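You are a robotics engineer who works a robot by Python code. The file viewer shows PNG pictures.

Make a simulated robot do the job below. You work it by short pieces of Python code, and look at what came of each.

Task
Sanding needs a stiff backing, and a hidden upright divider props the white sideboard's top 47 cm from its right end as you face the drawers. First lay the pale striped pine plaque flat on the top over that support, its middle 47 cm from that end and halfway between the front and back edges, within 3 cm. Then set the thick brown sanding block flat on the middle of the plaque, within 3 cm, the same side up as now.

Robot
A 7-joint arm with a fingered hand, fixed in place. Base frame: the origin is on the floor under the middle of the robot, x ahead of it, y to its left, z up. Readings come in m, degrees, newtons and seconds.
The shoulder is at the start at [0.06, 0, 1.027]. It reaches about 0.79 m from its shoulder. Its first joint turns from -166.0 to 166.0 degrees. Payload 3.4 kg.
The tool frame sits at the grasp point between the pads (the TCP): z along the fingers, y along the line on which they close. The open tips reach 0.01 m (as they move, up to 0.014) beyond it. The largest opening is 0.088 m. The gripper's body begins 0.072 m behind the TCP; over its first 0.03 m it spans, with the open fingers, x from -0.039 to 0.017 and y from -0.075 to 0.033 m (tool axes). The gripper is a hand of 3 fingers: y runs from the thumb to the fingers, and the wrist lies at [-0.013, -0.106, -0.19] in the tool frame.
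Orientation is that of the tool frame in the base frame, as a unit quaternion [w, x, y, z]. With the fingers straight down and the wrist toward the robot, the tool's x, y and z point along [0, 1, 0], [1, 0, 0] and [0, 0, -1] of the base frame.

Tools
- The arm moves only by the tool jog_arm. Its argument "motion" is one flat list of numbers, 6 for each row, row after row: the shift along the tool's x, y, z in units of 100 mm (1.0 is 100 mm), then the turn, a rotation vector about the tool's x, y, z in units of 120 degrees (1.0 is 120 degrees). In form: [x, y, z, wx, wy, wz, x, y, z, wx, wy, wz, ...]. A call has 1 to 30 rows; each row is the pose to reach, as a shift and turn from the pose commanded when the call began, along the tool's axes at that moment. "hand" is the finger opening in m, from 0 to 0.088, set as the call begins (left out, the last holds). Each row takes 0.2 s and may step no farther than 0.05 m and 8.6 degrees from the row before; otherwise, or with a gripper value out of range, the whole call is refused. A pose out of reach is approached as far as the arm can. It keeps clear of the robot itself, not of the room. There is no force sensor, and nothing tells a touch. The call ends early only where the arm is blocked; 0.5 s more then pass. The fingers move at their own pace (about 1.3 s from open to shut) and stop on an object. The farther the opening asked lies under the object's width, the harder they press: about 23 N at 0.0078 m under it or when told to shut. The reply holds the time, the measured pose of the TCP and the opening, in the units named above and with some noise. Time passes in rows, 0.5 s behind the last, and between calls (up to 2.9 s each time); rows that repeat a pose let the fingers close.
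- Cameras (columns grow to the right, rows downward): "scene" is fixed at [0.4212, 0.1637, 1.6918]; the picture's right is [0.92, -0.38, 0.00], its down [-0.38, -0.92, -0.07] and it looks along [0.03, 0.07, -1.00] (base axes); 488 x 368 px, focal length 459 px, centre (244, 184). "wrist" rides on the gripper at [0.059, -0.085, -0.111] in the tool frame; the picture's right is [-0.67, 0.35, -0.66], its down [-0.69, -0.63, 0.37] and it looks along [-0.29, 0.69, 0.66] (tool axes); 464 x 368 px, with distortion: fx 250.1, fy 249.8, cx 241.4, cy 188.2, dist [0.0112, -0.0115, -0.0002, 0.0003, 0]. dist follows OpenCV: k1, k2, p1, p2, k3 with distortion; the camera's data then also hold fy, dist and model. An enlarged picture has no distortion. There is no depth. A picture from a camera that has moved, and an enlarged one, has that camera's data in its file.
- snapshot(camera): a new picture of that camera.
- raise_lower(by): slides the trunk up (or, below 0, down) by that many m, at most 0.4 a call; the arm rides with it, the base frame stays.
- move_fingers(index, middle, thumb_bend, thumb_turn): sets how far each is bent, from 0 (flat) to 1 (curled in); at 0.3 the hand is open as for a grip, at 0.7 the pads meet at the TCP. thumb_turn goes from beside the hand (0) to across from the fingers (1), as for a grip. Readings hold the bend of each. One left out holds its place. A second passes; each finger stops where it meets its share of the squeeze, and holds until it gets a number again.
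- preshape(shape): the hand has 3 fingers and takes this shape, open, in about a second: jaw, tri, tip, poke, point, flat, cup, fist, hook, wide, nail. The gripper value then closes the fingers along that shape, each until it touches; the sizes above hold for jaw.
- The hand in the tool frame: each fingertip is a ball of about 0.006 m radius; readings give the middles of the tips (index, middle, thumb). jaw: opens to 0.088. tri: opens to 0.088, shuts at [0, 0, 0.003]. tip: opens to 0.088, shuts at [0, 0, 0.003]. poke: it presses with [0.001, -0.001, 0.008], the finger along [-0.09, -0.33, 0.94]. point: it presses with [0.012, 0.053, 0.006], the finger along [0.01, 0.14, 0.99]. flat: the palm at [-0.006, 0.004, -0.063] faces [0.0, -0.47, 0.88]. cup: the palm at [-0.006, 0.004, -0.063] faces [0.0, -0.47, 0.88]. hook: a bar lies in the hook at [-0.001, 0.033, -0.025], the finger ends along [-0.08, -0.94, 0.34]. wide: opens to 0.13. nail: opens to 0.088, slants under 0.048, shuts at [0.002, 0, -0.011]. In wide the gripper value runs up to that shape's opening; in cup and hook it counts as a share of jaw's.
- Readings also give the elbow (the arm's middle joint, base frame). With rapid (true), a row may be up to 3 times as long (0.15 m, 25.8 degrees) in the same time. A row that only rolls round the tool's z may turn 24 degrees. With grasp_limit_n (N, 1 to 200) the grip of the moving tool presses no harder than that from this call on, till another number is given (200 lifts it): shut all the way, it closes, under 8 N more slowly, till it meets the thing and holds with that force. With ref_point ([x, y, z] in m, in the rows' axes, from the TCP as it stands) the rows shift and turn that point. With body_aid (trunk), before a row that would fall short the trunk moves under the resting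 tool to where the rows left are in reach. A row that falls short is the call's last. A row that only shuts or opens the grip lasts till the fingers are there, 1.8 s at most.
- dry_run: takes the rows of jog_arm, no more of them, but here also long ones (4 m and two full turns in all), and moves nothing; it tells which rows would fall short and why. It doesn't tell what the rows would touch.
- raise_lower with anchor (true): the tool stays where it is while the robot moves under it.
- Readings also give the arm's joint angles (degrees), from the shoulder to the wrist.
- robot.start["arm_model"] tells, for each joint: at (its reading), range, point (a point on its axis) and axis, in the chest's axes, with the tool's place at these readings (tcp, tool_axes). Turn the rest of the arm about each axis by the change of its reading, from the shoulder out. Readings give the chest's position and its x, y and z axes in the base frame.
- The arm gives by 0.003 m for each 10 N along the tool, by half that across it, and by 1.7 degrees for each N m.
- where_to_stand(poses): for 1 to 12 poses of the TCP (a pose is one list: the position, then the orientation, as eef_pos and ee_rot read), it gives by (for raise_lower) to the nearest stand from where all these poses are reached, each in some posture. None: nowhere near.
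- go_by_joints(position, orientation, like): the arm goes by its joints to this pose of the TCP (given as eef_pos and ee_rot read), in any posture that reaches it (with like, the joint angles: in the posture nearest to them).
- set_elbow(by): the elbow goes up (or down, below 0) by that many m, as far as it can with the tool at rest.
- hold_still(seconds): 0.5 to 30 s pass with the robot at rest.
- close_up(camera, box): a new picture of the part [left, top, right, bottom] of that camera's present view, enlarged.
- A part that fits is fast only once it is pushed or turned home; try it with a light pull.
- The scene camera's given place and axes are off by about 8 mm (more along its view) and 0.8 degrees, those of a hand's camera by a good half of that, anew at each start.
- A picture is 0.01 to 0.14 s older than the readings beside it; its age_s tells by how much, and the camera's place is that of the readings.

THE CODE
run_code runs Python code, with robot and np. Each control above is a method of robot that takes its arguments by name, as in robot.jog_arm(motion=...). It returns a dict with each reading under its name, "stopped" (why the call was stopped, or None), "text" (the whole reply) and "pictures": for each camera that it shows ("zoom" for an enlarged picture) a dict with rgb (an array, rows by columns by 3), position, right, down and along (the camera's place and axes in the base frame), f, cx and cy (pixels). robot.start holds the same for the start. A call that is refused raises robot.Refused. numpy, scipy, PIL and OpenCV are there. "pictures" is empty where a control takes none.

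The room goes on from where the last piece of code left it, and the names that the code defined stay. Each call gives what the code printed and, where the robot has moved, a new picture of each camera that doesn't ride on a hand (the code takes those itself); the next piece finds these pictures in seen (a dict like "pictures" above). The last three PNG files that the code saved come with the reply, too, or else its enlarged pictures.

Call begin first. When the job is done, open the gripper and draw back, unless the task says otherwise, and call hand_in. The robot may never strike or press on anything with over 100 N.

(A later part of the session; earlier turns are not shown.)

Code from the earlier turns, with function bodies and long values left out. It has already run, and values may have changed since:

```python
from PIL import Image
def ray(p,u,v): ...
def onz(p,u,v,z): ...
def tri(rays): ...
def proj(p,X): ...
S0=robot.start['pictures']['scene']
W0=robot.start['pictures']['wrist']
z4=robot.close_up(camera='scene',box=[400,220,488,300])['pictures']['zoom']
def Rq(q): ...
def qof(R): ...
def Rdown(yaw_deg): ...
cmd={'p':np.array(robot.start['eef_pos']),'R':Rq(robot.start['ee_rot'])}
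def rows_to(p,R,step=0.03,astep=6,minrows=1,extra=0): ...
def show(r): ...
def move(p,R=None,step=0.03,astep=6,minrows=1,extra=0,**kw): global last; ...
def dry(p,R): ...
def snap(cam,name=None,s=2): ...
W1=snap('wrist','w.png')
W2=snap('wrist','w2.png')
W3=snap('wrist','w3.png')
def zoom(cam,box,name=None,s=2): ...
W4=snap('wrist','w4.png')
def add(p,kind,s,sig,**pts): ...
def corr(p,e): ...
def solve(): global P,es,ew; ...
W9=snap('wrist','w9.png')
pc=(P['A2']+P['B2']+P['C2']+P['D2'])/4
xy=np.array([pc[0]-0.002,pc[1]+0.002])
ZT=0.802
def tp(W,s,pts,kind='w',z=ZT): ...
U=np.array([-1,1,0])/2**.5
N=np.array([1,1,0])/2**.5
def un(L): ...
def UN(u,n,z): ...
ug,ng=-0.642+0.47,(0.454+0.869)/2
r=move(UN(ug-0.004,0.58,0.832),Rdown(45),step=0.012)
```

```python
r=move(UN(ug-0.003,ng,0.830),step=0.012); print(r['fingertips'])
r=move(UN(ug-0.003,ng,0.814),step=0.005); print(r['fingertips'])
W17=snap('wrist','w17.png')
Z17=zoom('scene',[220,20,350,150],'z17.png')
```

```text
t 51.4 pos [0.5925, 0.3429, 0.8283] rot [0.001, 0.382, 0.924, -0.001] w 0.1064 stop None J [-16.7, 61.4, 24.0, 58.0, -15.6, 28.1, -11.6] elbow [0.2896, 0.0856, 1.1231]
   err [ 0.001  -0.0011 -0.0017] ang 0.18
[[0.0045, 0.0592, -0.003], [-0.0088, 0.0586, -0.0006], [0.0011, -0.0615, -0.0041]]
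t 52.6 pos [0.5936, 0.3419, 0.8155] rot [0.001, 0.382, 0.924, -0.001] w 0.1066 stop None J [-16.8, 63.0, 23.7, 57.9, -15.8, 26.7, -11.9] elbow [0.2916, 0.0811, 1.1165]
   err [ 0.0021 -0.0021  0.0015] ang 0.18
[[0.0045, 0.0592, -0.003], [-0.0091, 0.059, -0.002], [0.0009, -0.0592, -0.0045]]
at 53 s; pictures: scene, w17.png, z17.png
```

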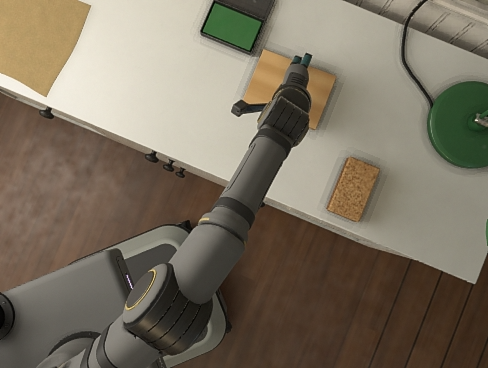

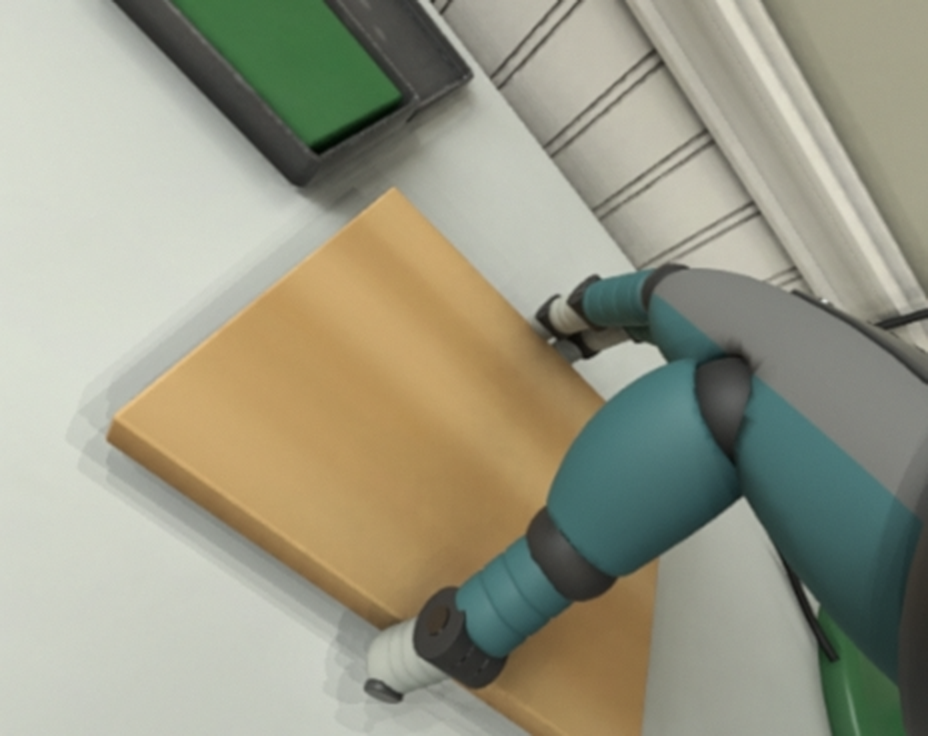

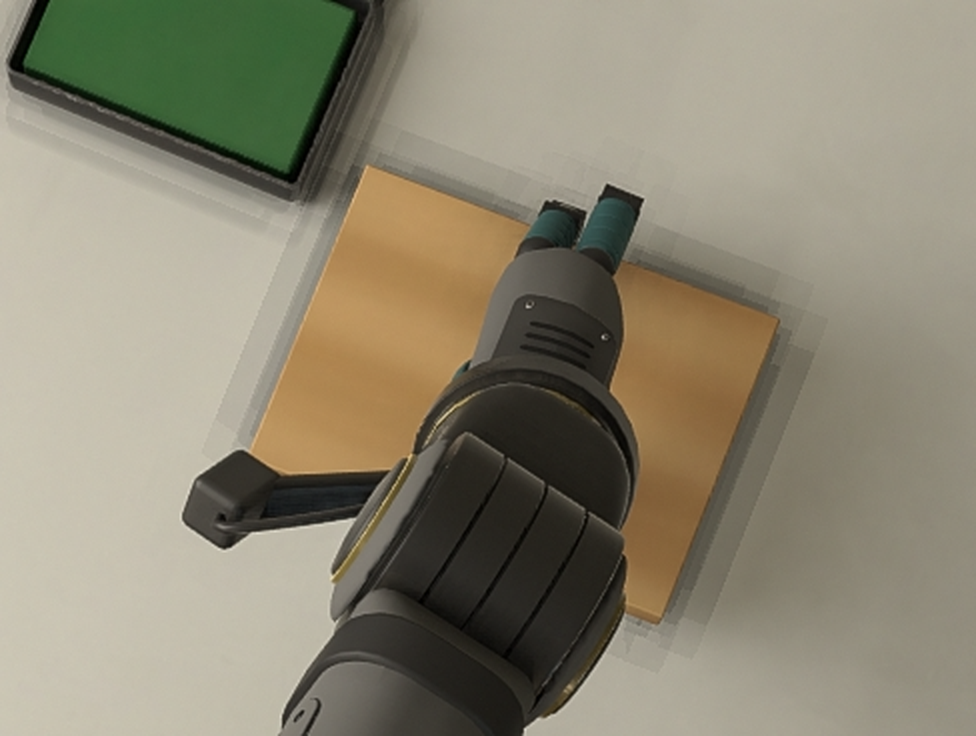

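```python
r=move(UN(ug-0.001,ng,0.808),step=0.003); print(r['fingertips'])
r=move(UN(ug-0.001,ng,0.804),step=0.002); print(r['fingertips'])
r=move(cmd['p'],hand=0.13,minrows=6); print(r['fingertips'])
W18=snap('wrist','w18.png')
```

```text
t 53.7 pos [0.5916, 0.3453, 0.8072] rot [0.001, 0.382, 0.924, 0.0] w 0.1066 stop None J [-17.3, 63.7, 23.3, 57.7, -15.9, 25.9, -11.5] elbow [0.2887, 0.0844, 1.1156]
   err [ 0.0015 -0.0001 -0.0008] ang 0.14
[[0.0045, 0.0592, -0.003], [-0.0091, 0.059, -0.002], [0.0009, -0.0592, -0.0045]]
t 54.6 pos [0.5921, 0.3445, 0.8055] rot [0.003, 0.382, 0.924, 0.002] w 0.1066 stop None J [-17.2, 64.2, 23.3, 57.6, -15.9, 25.4, -11.7] elbow [0.2924, 0.0851, 1.1081]
   err [ 0.002  -0.0009  0.0015] ang 0.42
[[0.0045, 0.0592, -0.003], [-0.0091, 0.059, -0.002], [0.0009, -0.0592, -0.0045]]
t 56.8 pos [0.5917, 0.3453, 0.8031] rot [0.002, 0.382, 0.924, -0.001] w 0.1302 stop None J [-17.4, 64.5, 23.2, 57.2, -16.0, 25.7, -11.6] elbow [0.2961, 0.0839, 1.1088]
   err [ 0.0016 -0.0001 -0.0009] ang 0.27
[[0.0039, 0.0692, -0.0123], [-0.0091, 0.0711, -0.0107], [0.0004, -0.0707, -0.0133]]
at 57 s; pictures: scene, w18.png
```

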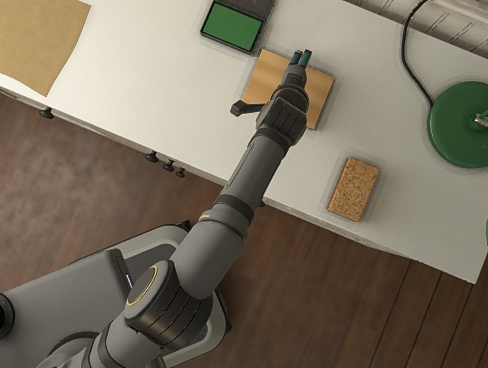

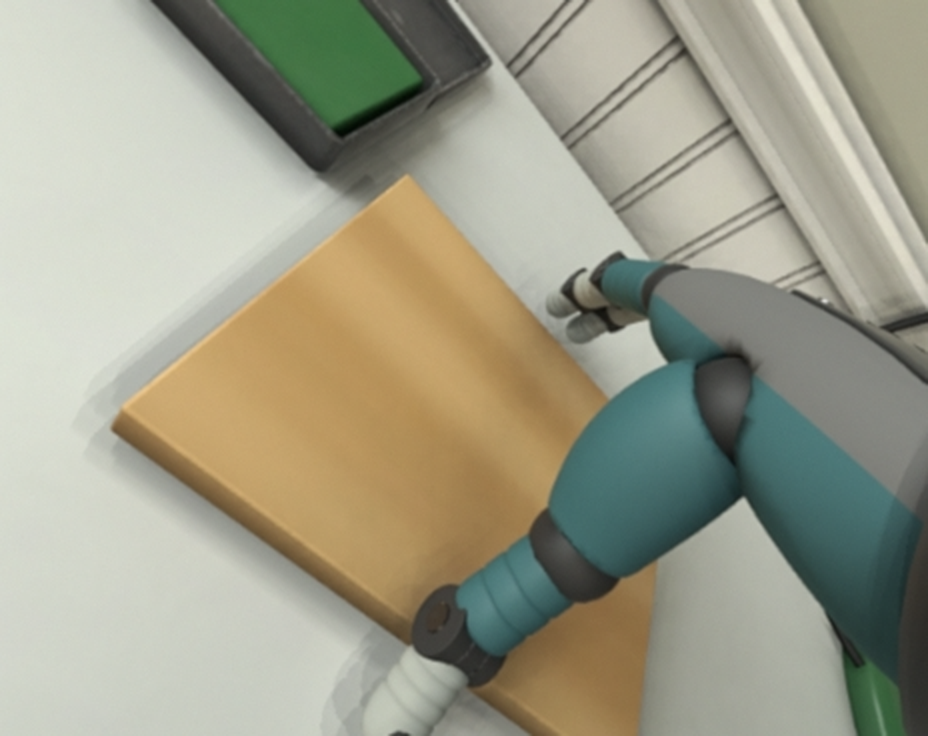

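```python
r=move(UN(ug,ng,0.85),step=0.01)
r=move(UN(ug-0.02,ng-0.08,0.90))
r=robot.preshape(shape='jaw'); print(r['width'],r['fingertips'])
W19=snap('wrist','w19.png')
dry(UN(-0.33,0.48,0.91),Rdown(-45))
r=move(UN(-0.28,0.50,0.91),Rdown(0))
W20=snap('wrist','w20.png')
r=move(UN(-0.33,0.48,0.91),Rdown(-45))
W21=snap('wrist','w21.png')
```

```text
t 58.4 pos [0.5912, 0.346, 0.8486] rot [0.002, 0.382, 0.924, -0.001] w 0.1302 stop None J [-16.9, 59.3, 24.0, 57.9, -15.1, 30.1, -11.3] elbow [0.2848, 0.0843, 1.1319]
   err [ 0.0018 -0.0001 -0.0014] ang 0.27
t 59.9 pos [0.5488, 0.2721, 0.8976] rot [0.002, 0.382, 0.924, -0.001] w 0.1302 stop None J [-2.0, 39.1, 30.6, 85.6, -10.6, 24.7, -16.2] elbow [0.246, 0.0236, 1.2099]
   err [ 0.0019 -0.0033 -0.0024] ang 0.27
0.088 [[0.0051, 0.0502, 0.0021], [-0.0092, 0.0529, 0.0024], [0.0017, -0.0512, 0.0014]]
every row is in reach
fingertips at the last pose, as now bent (base frame): [[0.613, 0.073, 0.908], [0.605, 0.062, 0.908], [0.539, 0.142, 0.909]]
t 63.0 pos [0.5508, 0.1534, 0.9081] rot [-0.002, 0.707, 0.707, 0.002] w 0.0819 stop None J [-28.9, 24.5, -10.8, 101.1, -21.1, 21.0, 38.1] elbow [0.1824, 0.059, 1.2503]
   err [-0.0007 -0.0022 -0.0019] ang 0.32
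t 66.1 pos [0.5747, 0.1044, 0.9091] rot [-0.001, 0.924, 0.383, 0.0] w 0.0819 stop None J [-42.7, 37.7, -29.5, 85.0, -21.7, 47.2, 79.1] elbow [0.2046, 0.1118, 1.2166]
   err [ 0.0019 -0.0017 -0.0009] ang 0.12
at 67 s; pictures: scene, w19.png, w20.png, w21.png
```

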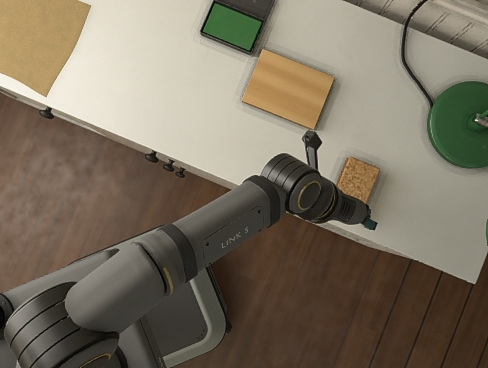

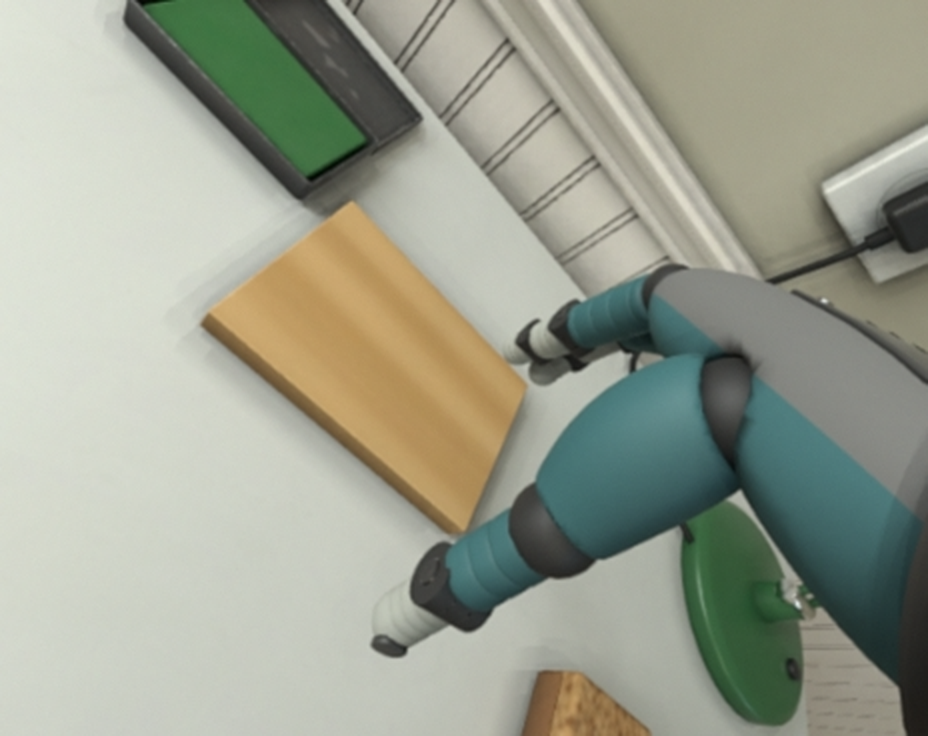

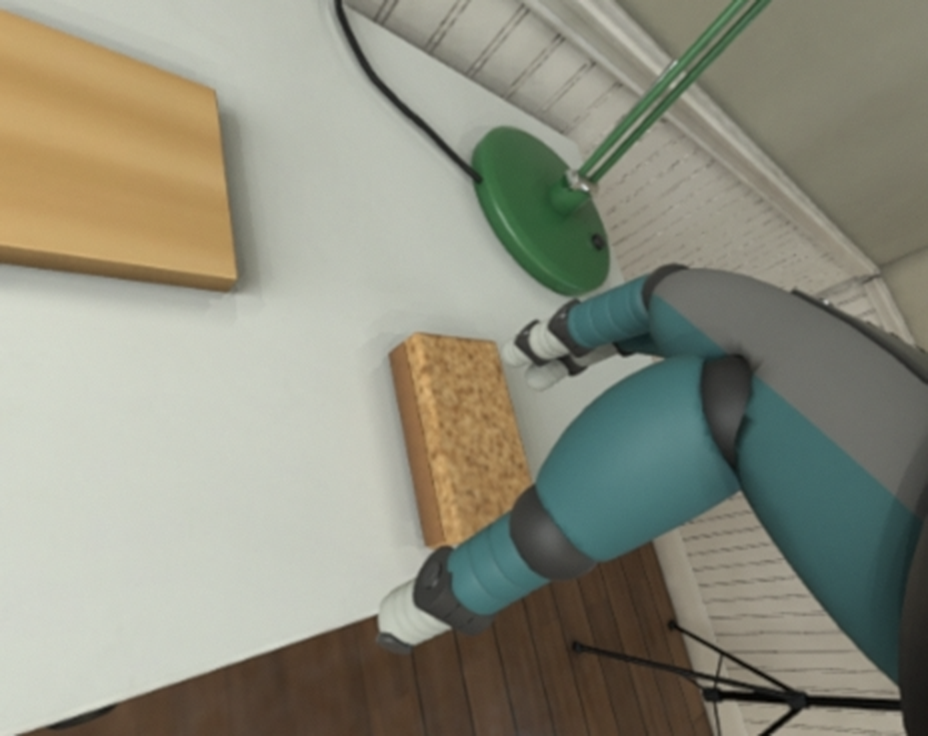

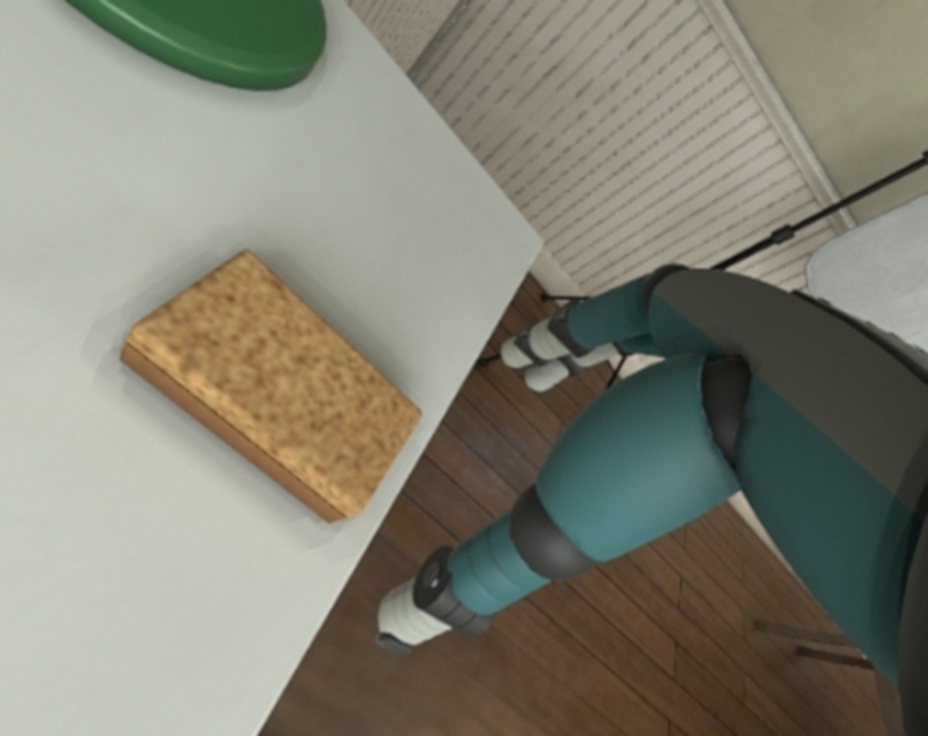

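```python
Z22=zoom('scene',[225,30,355,145],'z22.png')
add(W19,'w',2,0.7,A3=(352,201),B3=(527,387),C3=(464,529),D3=(209,313))
add(W20,'w',2,0.7,B3=(215,91),C3=(237,279))
add(W20,'w',2,1.0,b1=(416,334),b2=(497,342),p1=(389,355),p4=(425,546))
add(W21,'w',2,1.0,b1=(134,326),b2=(247,249),b3=(423,412),b4=(358,510),p1=(120,357),p4=(329,522),K=(543,243))
add(seen['scene'],'s',1,0.7,A3=(262,49),B3=(334.5,76),C3=(315,129),D3=(242,101))
solve()
pc3=(P['A3']+P['B3']+P['C3']+P['D3'])/4
print('plaque',un([pc3]),'goal',ug,ng,'K',un([P['K']]),un(tp(W21,2,[(543,243)])))
print('block',un([P[k] for k in ['b1','b2','b3','b4','p1','p4']]))
print(un(tp(W21,2,[(134,326),(247,249),(423,412),(358,510)],z=0.831)),un(tp(W21,2,[(120,357),(329,522)])))
```

```text
ew [-0.0029 -0.0006 -0.0039 -0.015  -0.0002 -0.0028] es [ 0.0038  0.0003  0.0029 -0.0156 -0.0016  0.0013] rms 0.9210688634015034
A [0.4002 0.4445 0.8146] [0.0008 0.001  0.0047]
A2 [0.391  0.4997 0.8146] [0.001  0.0012 0.0046]
A3 [0.5758 0.4354 0.8141] [0.0016 0.0021 0.0052]
B [0.5057 0.3381 0.8145] [0.0011 0.0008 0.0047]
B2 [0.4922 0.3904 0.8157] [0.0012 0.0009 0.0046]
B3 [0.6843 0.3319 0.8127] [0.0028 0.0017 0.0053]
C [0.4292 0.2615 0.8133] [0.0009 0.0008 0.0049]
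C2 [0.4131 0.3171 0.8159] [0.0011 0.0007 0.0049]
C3 [0.6092 0.2544 0.811 ] [0.0019 0.0008 0.0052]
D [0.3234 0.3677 0.8139] [0.0006 0.0006 0.0048]
D2 [0.3105 0.4251 0.8154] [0.0006 0.0007 0.0046]
D2b [0.3107 0.4256 0.8026] [0.0006 0.0007 0.0046]
D3 [0.4997 0.3563 0.8159] [0.0013 0.0022 0.0062]
Db [0.3233 0.3676 0.8021] [0.0009 0.0006 0.0052]
K [ 0.7795 -0.1397  0.7965] [0.0025 0.0028 0.0054]
b1 [0.6452 0.1779 0.8314] [0.0021 0.0009 0.0055]
b2 [0.6883 0.1355 0.8295] [0.0023 0.0012 0.0053]
b3 [0.6127 0.0588 0.8279] [0.0013 0.0016 0.0052]
b4 [0.571  0.1    0.8221] [0.0014 0.0015 0.0057]
g1 [0.5252 0.5563 0.8145] [0.0014 0.0014 0.0047]
g2 [0.5952 0.4859 0.815 ] [0.0015 0.0013 0.0047]
g3 [0.5517 0.4417 0.8147] [0.0019 0.0011 0.0048]
g4 [0.4802 0.512  0.8161] [0.0011 0.0011 0.0046]
p1 [0.6451 0.1777 0.8032] [0.0019 0.0009 0.0056]
p4 [0.57   0.1036 0.804 ] [0.001  0.0011 0.0051]
plaque [(-0.1752, 0.6624)] goal -0.17200000000000004 0.6615 K [(-0.6499, 0.4524)] [(-0.6395, 0.4543)]
block [(-0.3304, 0.5821), (-0.3909, 0.5825), (-0.3917, 0.4749), (-0.3331, 0.4744), (-0.3305, 0.5818), (-0.3297, 0.4763)]
[(-0.3311, 0.5823), (-0.3891, 0.5818), (-0.3897, 0.4755), (-0.3302, 0.4769)] [(-0.3313, 0.5823), (-0.3307, 0.4756)]
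at 69 s; pictures: z22.png
```

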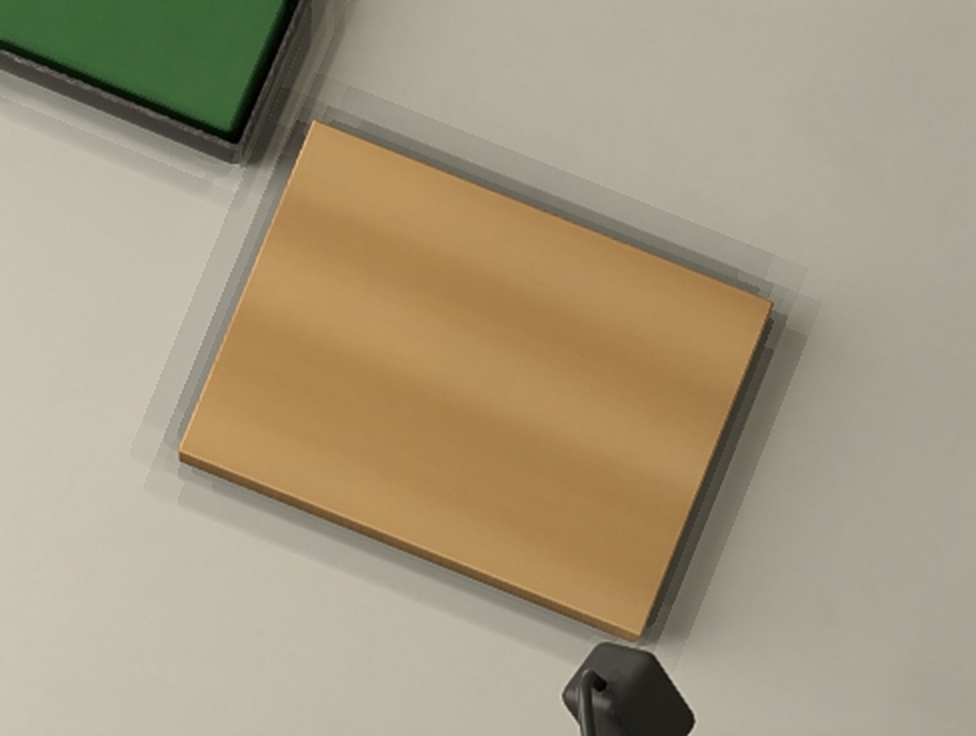

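```python
ub,nb=-0.3605,0.529
r=move(UN(ub+0.002,nb+0.001,0.89),hand=0.088,step=0.02,minrows=4)
r=move(UN(ub+0.002,nb+0.001,0.856),step=0.01)
W23=snap('wrist','w23.png')
print({k:(proj(corr(W23,ew),P[k])*2).round() for k in ['b1','b2','b3','b4','p1','p4']})
print(un([np.array(r['eef_pos'])]))
```

```text
t 72.1 pos [0.6278, 0.1195, 0.8878] rot [-0.001, 0.924, 0.383, -0.001] w 0.0819 stop None J [-34.9, 52.3, -25.5, 63.1, -16.9, 53.0, 75.1] elbow [0.2536, 0.1178, 1.161]
   err [-0.0005 -0.0018 -0.0022] ang 0.16
t 73.6 pos [0.6307, 0.1201, 0.8548] rot [-0.001, 0.924, 0.381, 0.0] w 0.0819 stop None J [-35.2, 55.4, -25.7, 64.2, -17.0, 49.5, 77.5] elbow [0.2561, 0.1232, 1.1492]
   err [ 0.0024 -0.0012 -0.0012] ang 0.22
{'b1': array([253., 439.]), 'b2': array([364., 315.]), 'b3': array([553., 500.]), 'b4': array([498., 641.]), 'p1': array([221., 464.]), 'p4': array([458., 647.])}
[(-0.361, 0.5309)]
at 74 s; pictures: scene, w23.png
```

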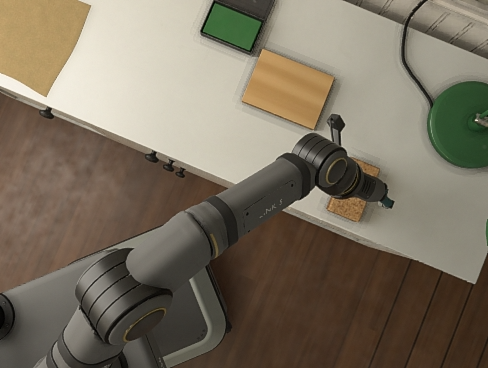

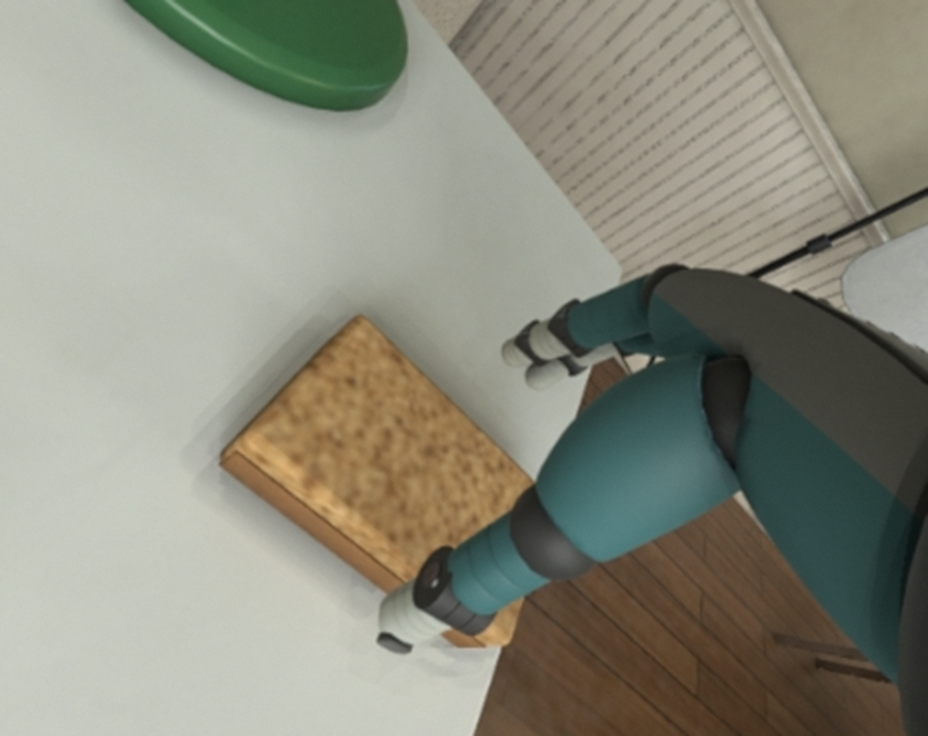

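```python
r=move(UN(ub+0.003,nb,0.835),step=0.007)
r=move(UN(ub+0.003,nb,0.819),step=0.005)
W24=snap('wrist','w24.png')
print({k:(proj(corr(W24,ew),P[k])*2).round() for k in ['b1','b2','b3','b4','p1','p4']})
r=move(cmd['p'],hand=0.04,grasp_limit_n=14,minrows=8); print(r['bend'],r['fingertips'])
grip_b=r
W25=snap('wrist','w25.png')
```

```text
t 77.6 pos [0.6301, 0.1201, 0.8341] rot [-0.001, 0.924, 0.382, 0.0] w 0.0819 stop None J [-35.3, 57.6, -25.7, 64.6, -17.1, 47.3, 78.9] elbow [0.2628, 0.1255, 1.1403]
   err [ 0.0032 -0.0012 -0.0009] ang 0.14
t 79.2 pos [0.6288, 0.1192, 0.8194] rot [0.0, 0.924, 0.382, 0.0] w 0.0819 stop None J [-35.4, 59.3, -25.8, 64.8, -17.1, 45.8, 80.0] elbow [0.2656, 0.1281, 1.1342]
   err [ 0.0019 -0.0021  0.0004] ang 0.08
{'b1': array([305., 389.]), 'b2': array([420., 259.]), 'b3': array([624., 479.]), 'b4': array([577., 637.]), 'p1': array([260., 426.]), 'p4': array([526., 645.])}
t 82.4 pos [0.6288, 0.1192, 0.8192] rot [-0.001, 0.924, 0.382, 0.0] w 0.0566 stop None J [-35.4, 59.4, -25.8, 64.8, -17.1, 45.7, 80.0] elbow [0.2656, 0.1281, 1.1342]
   err [ 0.0019 -0.0021  0.0002] ang 0.14
[0.43, 0.43, 0.46, 0.99] [[0.0056, 0.0355, 0.0024], [-0.0099, 0.0369, 0.0023], [0.0003, -0.0341, 0.0031]]
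at 82 s; pictures: scene, w24.png, w25.png
```

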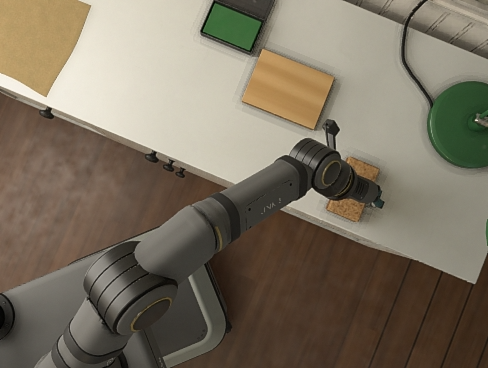

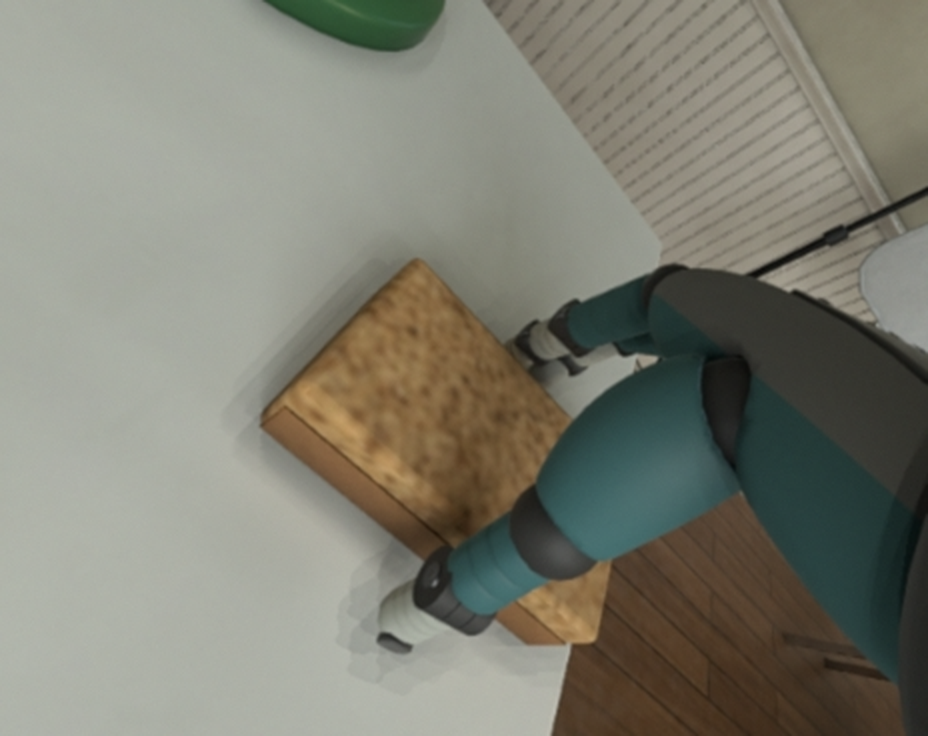

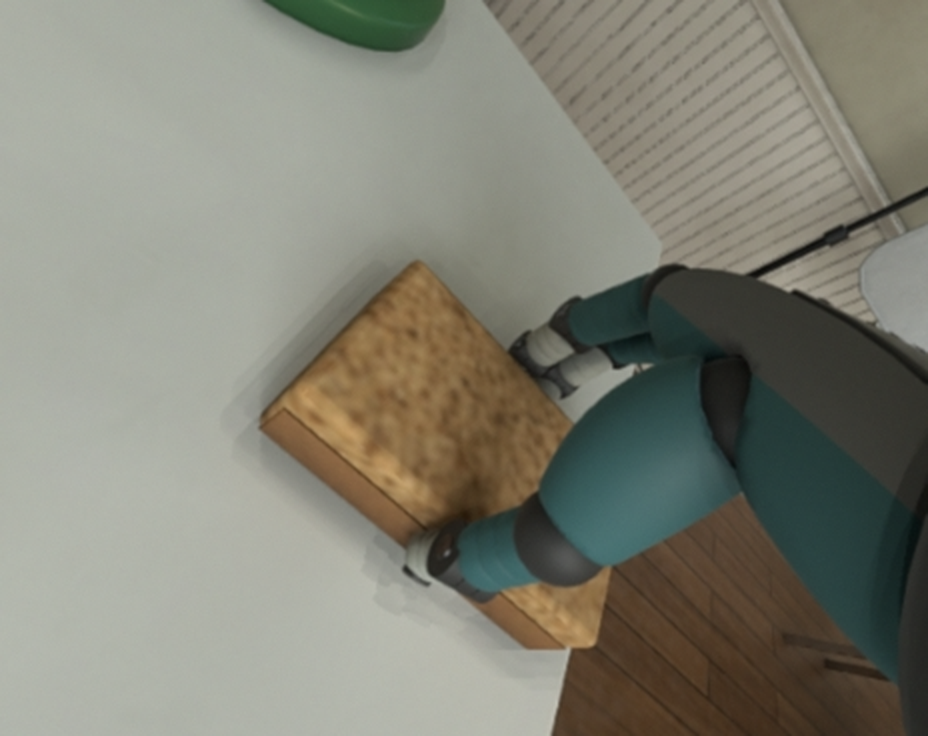

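```python
r=move(UN(ub+0.003,nb,0.86),step=0.006); print(r['fingertips'])
W26=snap('wrist','w26.png')
dry(UN(-0.27,0.55,0.865),Rdown(0))
dry(UN(-0.174,0.662,0.86),Rdown(45))
```

```text
t 84.3 pos [0.6286, 0.1201, 0.86] rot [-0.001, 0.924, 0.382, 0.0] w 0.0567 stop None J [-35.4, 54.8, -25.8, 64.6, -17.0, 49.6, 77.3] elbow [0.2558, 0.1238, 1.149]
   err [ 0.0017 -0.0012  0.    ] ang 0.14
[[0.0056, 0.0355, 0.0024], [-0.0099, 0.0369, 0.0023], [0.0004, -0.0337, 0.0032]]
every row is in reach
fingertips at the last pose, as now bent (base frame): [[0.617, 0.202, 0.862], [0.618, 0.187, 0.862], [0.548, 0.197, 0.862]]
every row is in reach
fingertips at the last pose, as now bent (base frame): [[0.614, 0.372, 0.857], [0.625, 0.362, 0.857], [0.569, 0.32, 0.857]]
at 84 s; pictures: scene, w26.png
```

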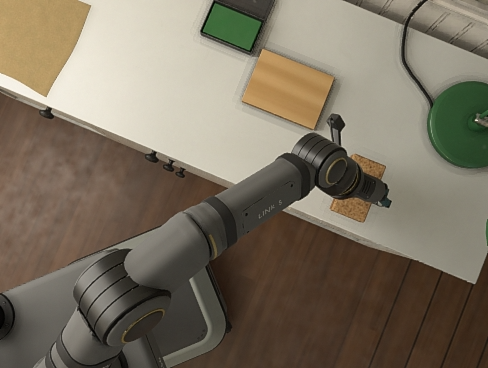

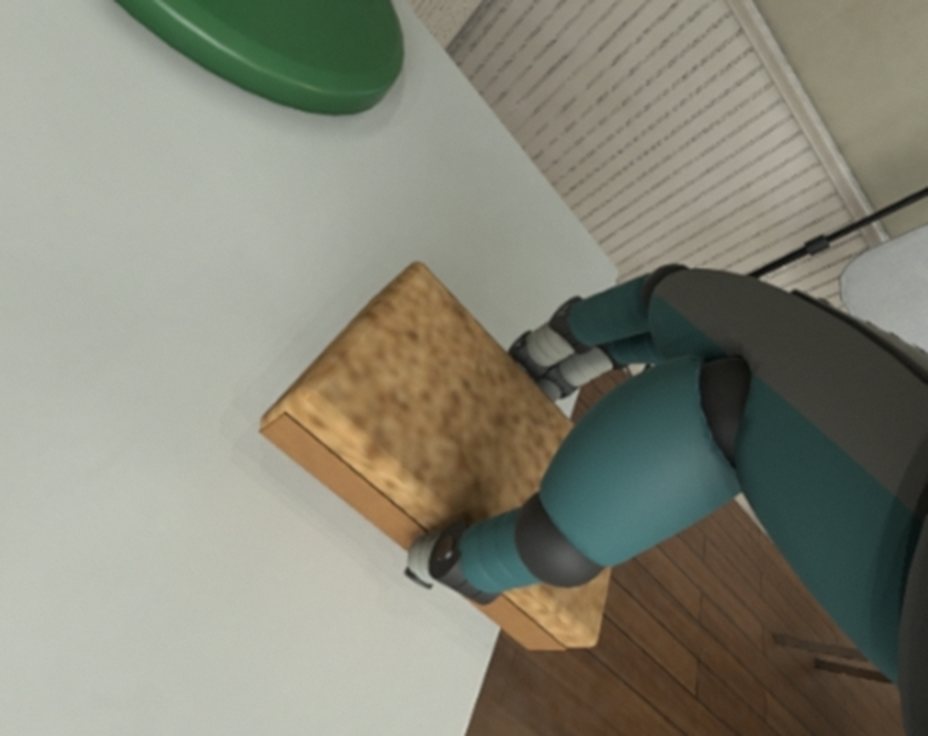

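```python
r=move(UN(-0.27,0.55,0.868),Rdown(0),step=0.015,astep=4)
r=move(UN(-0.174,0.662,0.862),Rdown(45),step=0.015,astep=4); print(r['fingertips'],un([np.array(r['eef_pos'])]))
W27=snap('wrist','w27.png')
print({k:(proj(corr(W27,ew),P[k])*2).round() for k in ['A3','B3','C3','D3']})
```

```text
t 87.4 pos [0.5819, 0.1981, 0.8685] rot [0.0, 0.707, 0.707, 0.001] w 0.0567 stop None J [-32.0, 37.3, -10.9, 89.4, -23.3, 21.2, 44.6] elbow [0.2197, 0.0934, 1.2127]
   err [0.0021 0.0001 0.0005] ang 0.11
t 90.4 pos [0.5925, 0.346, 0.8615] rot [0.002, 0.383, 0.924, -0.003] w 0.0544 stop None J [-15.5, 59.0, 27.5, 57.1, -19.9, 32.2, -8.4] elbow [0.2836, 0.0771, 1.1344]
   err [ 0.0014  0.0009 -0.0005] ang 0.41
[[0.0056, 0.0355, 0.0024], [-0.0092, 0.0366, 0.0025], [-0.0001, -0.034, 0.0014]] [(-0.1743, 0.6636)]
{'A3': array([324., 268.]), 'B3': array([560., 495.]), 'C3': array([482., 749.]), 'D3': array([ 77., 493.])}
at 90 s; pictures: scene, w27.png
```

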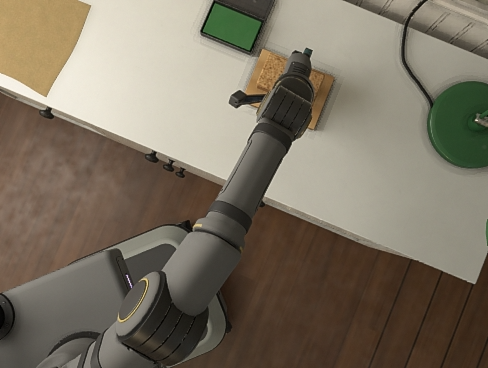

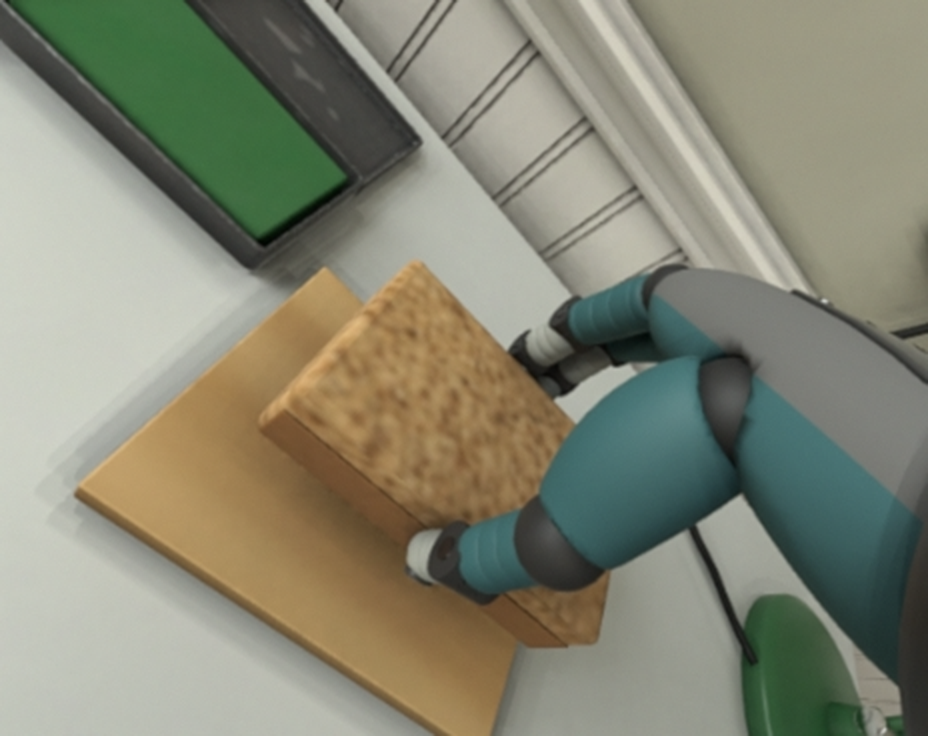

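```python
r=move(UN(-0.174,0.661,0.840),step=0.005)
r=move(UN(-0.174,0.661,0.834),step=0.002)
Wa=snap('wrist')
r=move(UN(-0.174,0.661,0.8305),step=0.002); print(r['fingertips'],un([np.array(r['eef_pos'])]))
W28=snap('wrist','w28.png')
Z28=zoom('wrist',[110,180,250,310],'z28.png')
```

```text
t 92.1 pos [0.5923, 0.3427, 0.8395] rot [0.002, 0.383, 0.924, -0.001] w 0.0544 stop None J [-15.3, 60.9, 27.0, 58.0, -20.1, 29.5, -8.8] elbow [0.2911, 0.0791, 1.1277]
   err [ 0.0019 -0.0017 -0.0005] ang 0.26
t 93.2 pos [0.5932, 0.3417, 0.8338] rot [0.002, 0.383, 0.924, -0.001] w 0.0544 stop None J [-15.3, 61.4, 26.9, 58.0, -20.2, 28.9, -8.9] elbow [0.2881, 0.0767, 1.1243]
   err [ 0.0028 -0.0027 -0.0002] ang 0.26
t 93.8 pos [0.5925, 0.3425, 0.8325] rot [0.002, 0.383, 0.924, 0.0] w 0.0543 stop None J [-15.4, 61.6, 26.8, 58.2, -20.2, 28.5, -8.9] elbow [0.2894, 0.0792, 1.1227]
   err [ 0.0021 -0.0019  0.002 ] ang 0.23
[[0.0056, 0.0355, 0.0024], [-0.0092, 0.0366, 0.0025], [-0.0001, -0.034, 0.0014]] [(-0.1768, 0.6611)]
at 94 s; pictures: scene, w28.png, z28.png
```

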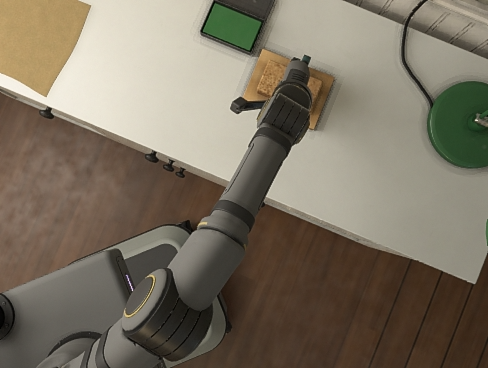

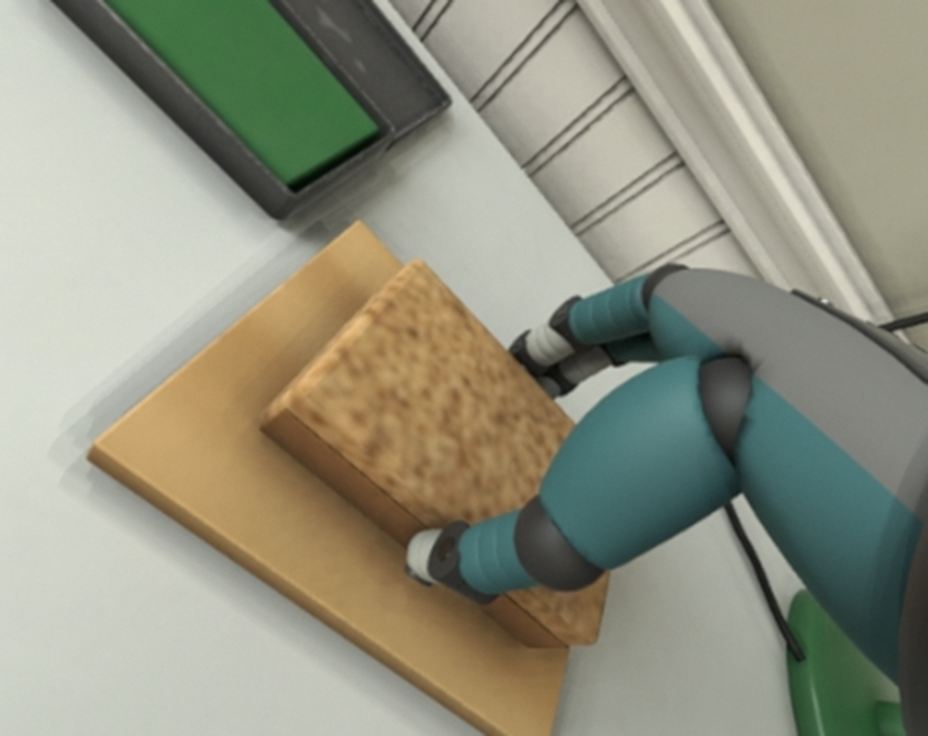

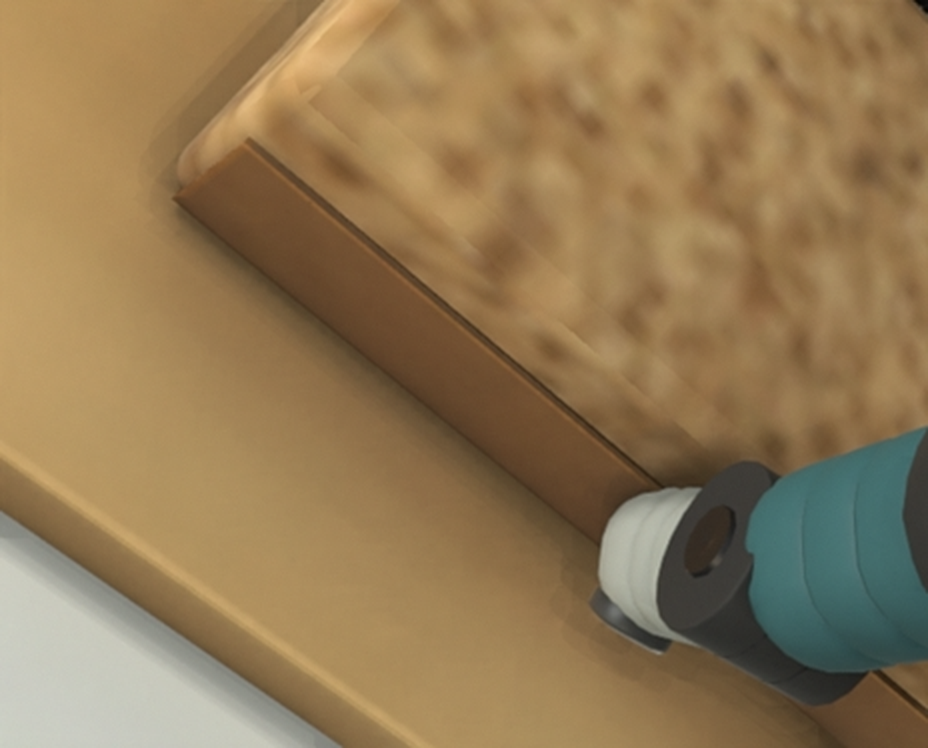

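```python
r=move(UN(-0.174,0.661,0.8295),minrows=2)
r=move(cmd['p'],hand=0.088,minrows=7); print(r['fingertips'])
if r['width']>0.078:
    r=move(UN(-0.174,0.661,0.89),step=0.01)
    r=move(UN(-0.174,0.55,0.93))
    W29=snap('wrist','w29.png')
    r=move([0.36,0.24,1.0],Rdown(30))
    r=robot.hold_still(seconds=2)
    W30=snap('wrist','w30.png')
    Z30=zoom('scene',[225,30,355,145],'z30.png')
```

```text
t 94.5 pos [0.5924, 0.3425, 0.8323] rot [0.002, 0.383, 0.924, 0.0] w 0.054 stop None J [-15.3, 61.6, 26.8, 58.3, -20.2, 28.4, -8.8] elbow [0.2894, 0.0792, 1.1227]
   err [ 0.002  -0.0019  0.0028] ang 0.23
t 100.8 pos [0.5914, 0.3424, 0.8299] rot [0.002, 0.383, 0.924, -0.001] w 0.0828 stop None J [-15.4, 61.8, 26.7, 58.3, -20.2, 28.3, -8.8] elbow [0.2923, 0.0807, 1.1212]
   err [ 0.001  -0.002   0.0004] ang 0.26
[[0.0052, 0.0502, 0.0018], [-0.0092, 0.0496, 0.0031], [0.0002, -0.0504, 0.0015]]
t 102.8 pos [0.5933, 0.3421, 0.8885] rot [0.002, 0.383, 0.924, -0.001] w 0.0828 stop None J [-15.0, 56.5, 28.2, 56.2, -18.8, 35.5, -9.2] elbow [0.2809, 0.075, 1.1464]
   err [ 0.0029 -0.0023 -0.0015] ang 0.26
t 104.3 pos [0.5127, 0.2666, 0.9264] rot [0.003, 0.383, 0.924, 0.0] w 0.0828 stop None J [5.3, 30.9, 38.8, 95.4, -14.8, 24.5, -10.1] elbow [0.2192, 0.0069, 1.2389]
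   err [ 0.0008  0.0007 -0.0036] ang 0.34
t 106.8 pos [0.361, 0.2399, 0.9998] rot [-0.001, 0.5, 0.866, 0.001] w 0.0828 stop None J [7.8, -15.6, 41.4, 126.3, 14.5, 29.0, -4.5] elbow [0.0194, 0.0283, 1.2862]
   err [ 0.001  -0.0001 -0.0002] ang 0.16
at 109 s; pictures: scene, w29.png, w30.png, z30.png
```

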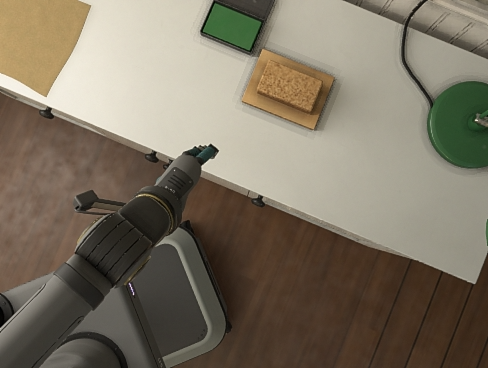

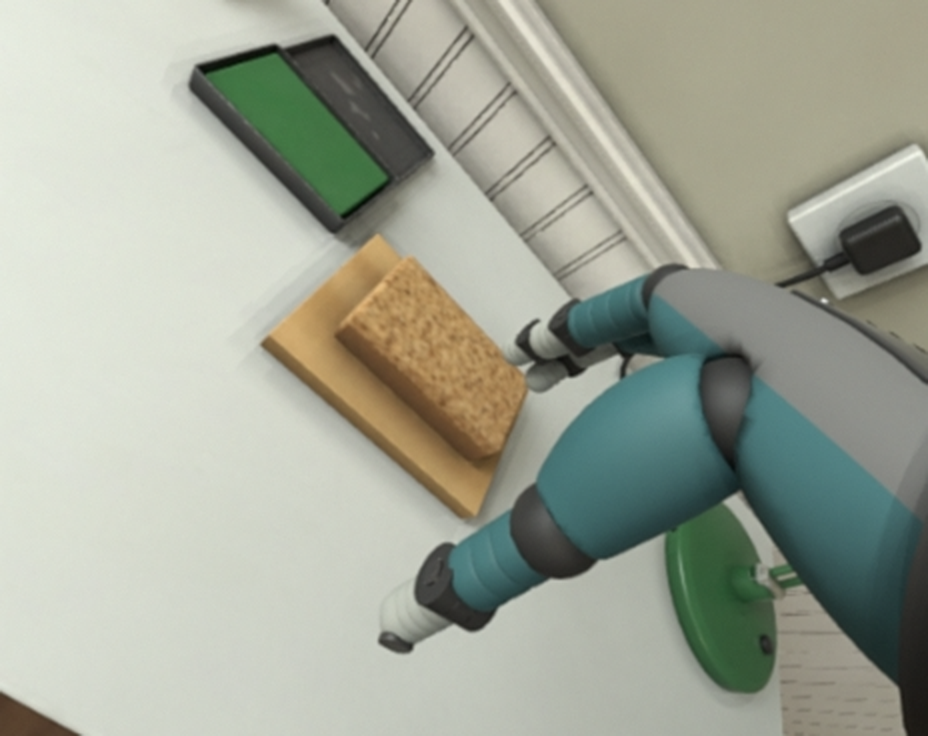

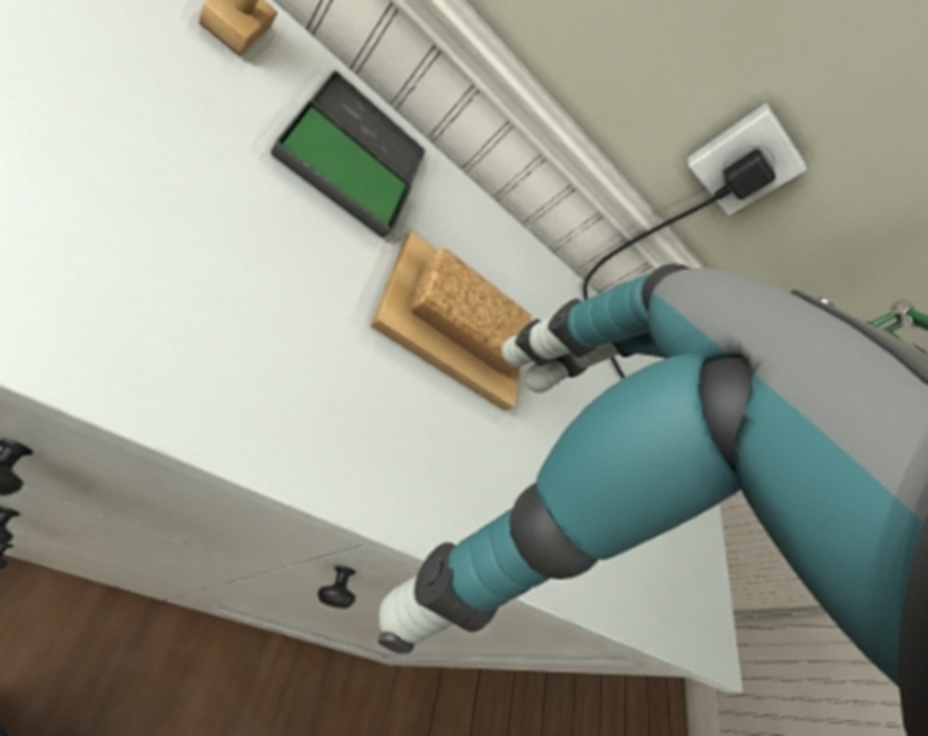

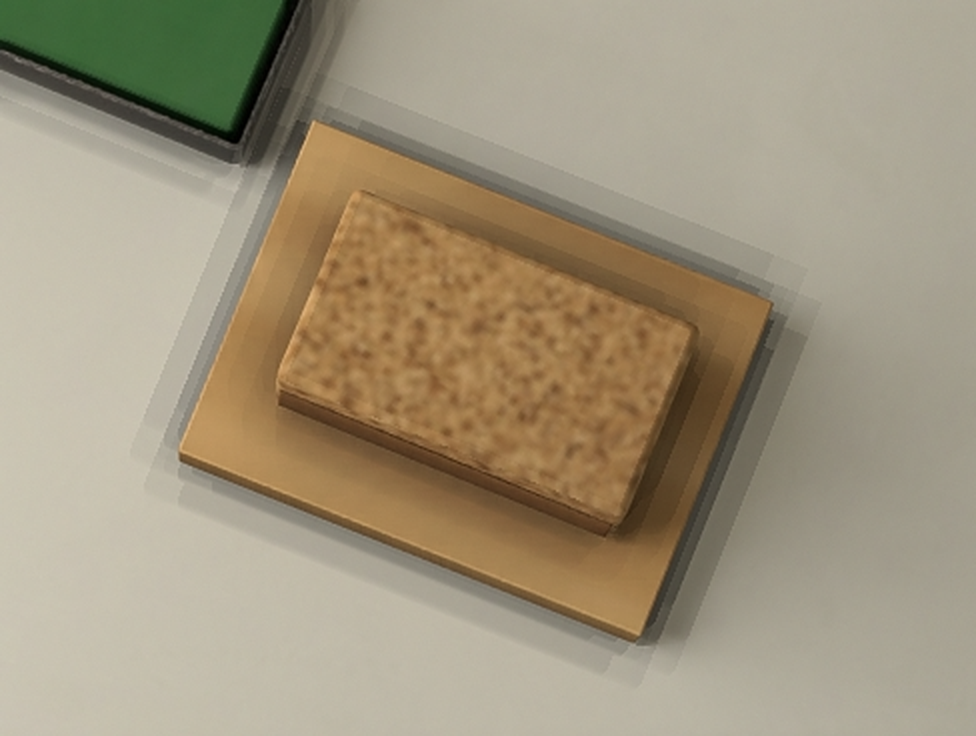

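```python
pl=np.mean(tp(Z30,2,[(314,121),(773,301),(639,635),(180,451)],'s',0.8145),0)
bl=np.mean(tp(Z30,2,[(356,189),(697,326),(621,522),(277,383)],'s',0.8435),0)
Kk=tp(W30,2,[(742,691)])[0]
print('plaque',un([pl]),'block',un([bl]),'offset',np.linalg.norm((pl-bl)[:2]))
print('from right end: scene',pl@U+0.644,' wrist',pl@U-Kk@U,' from front',pl@N-0.454,' to back',0.869-pl@N)
a=S0['rgb'].astype(float);b=seen['scene']['rgb'].astype(float)
Image.fromarray(np.clip(np.abs(a-b*a.mean()/b.mean())*3,0,255).astype('uint8')).resize((976,736)).save('d.png')
```

```text
plaque [(-0.1742, 0.6616)] block [(-0.1752, 0.6606)] offset 0.0014372021806640072
from right end: scene 0.46984060158556246  wrist 0.4736205830512548  from front 0.20762495188159097  to back 0.207375048118409
at 109 s; pictures: d.png
```

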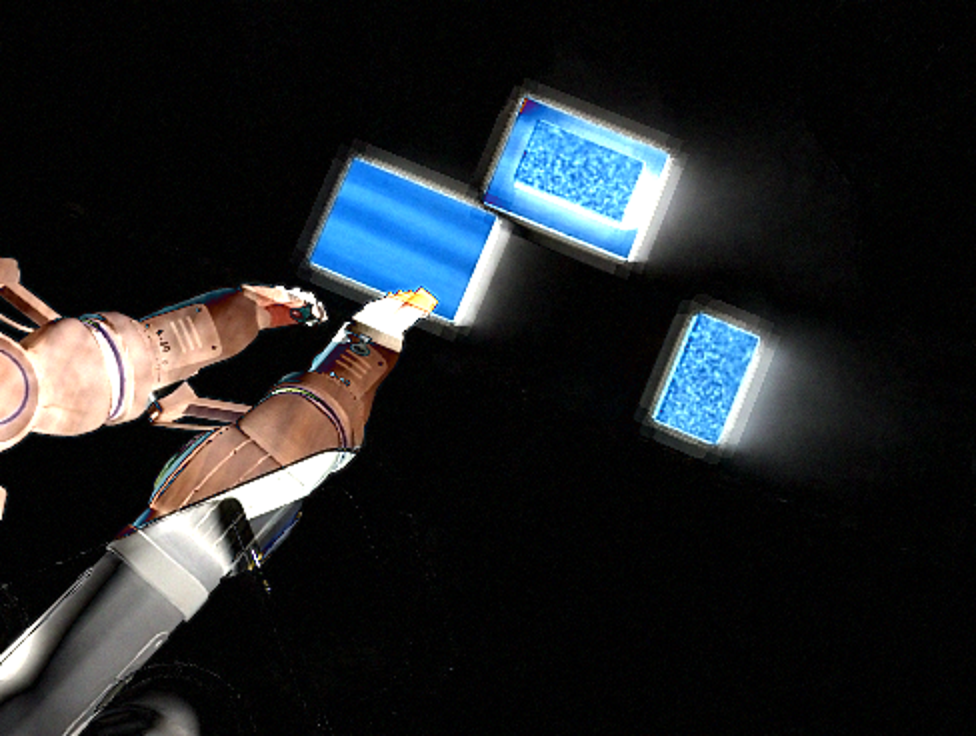

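Request:
hand_in()

```text
Handed in.
```

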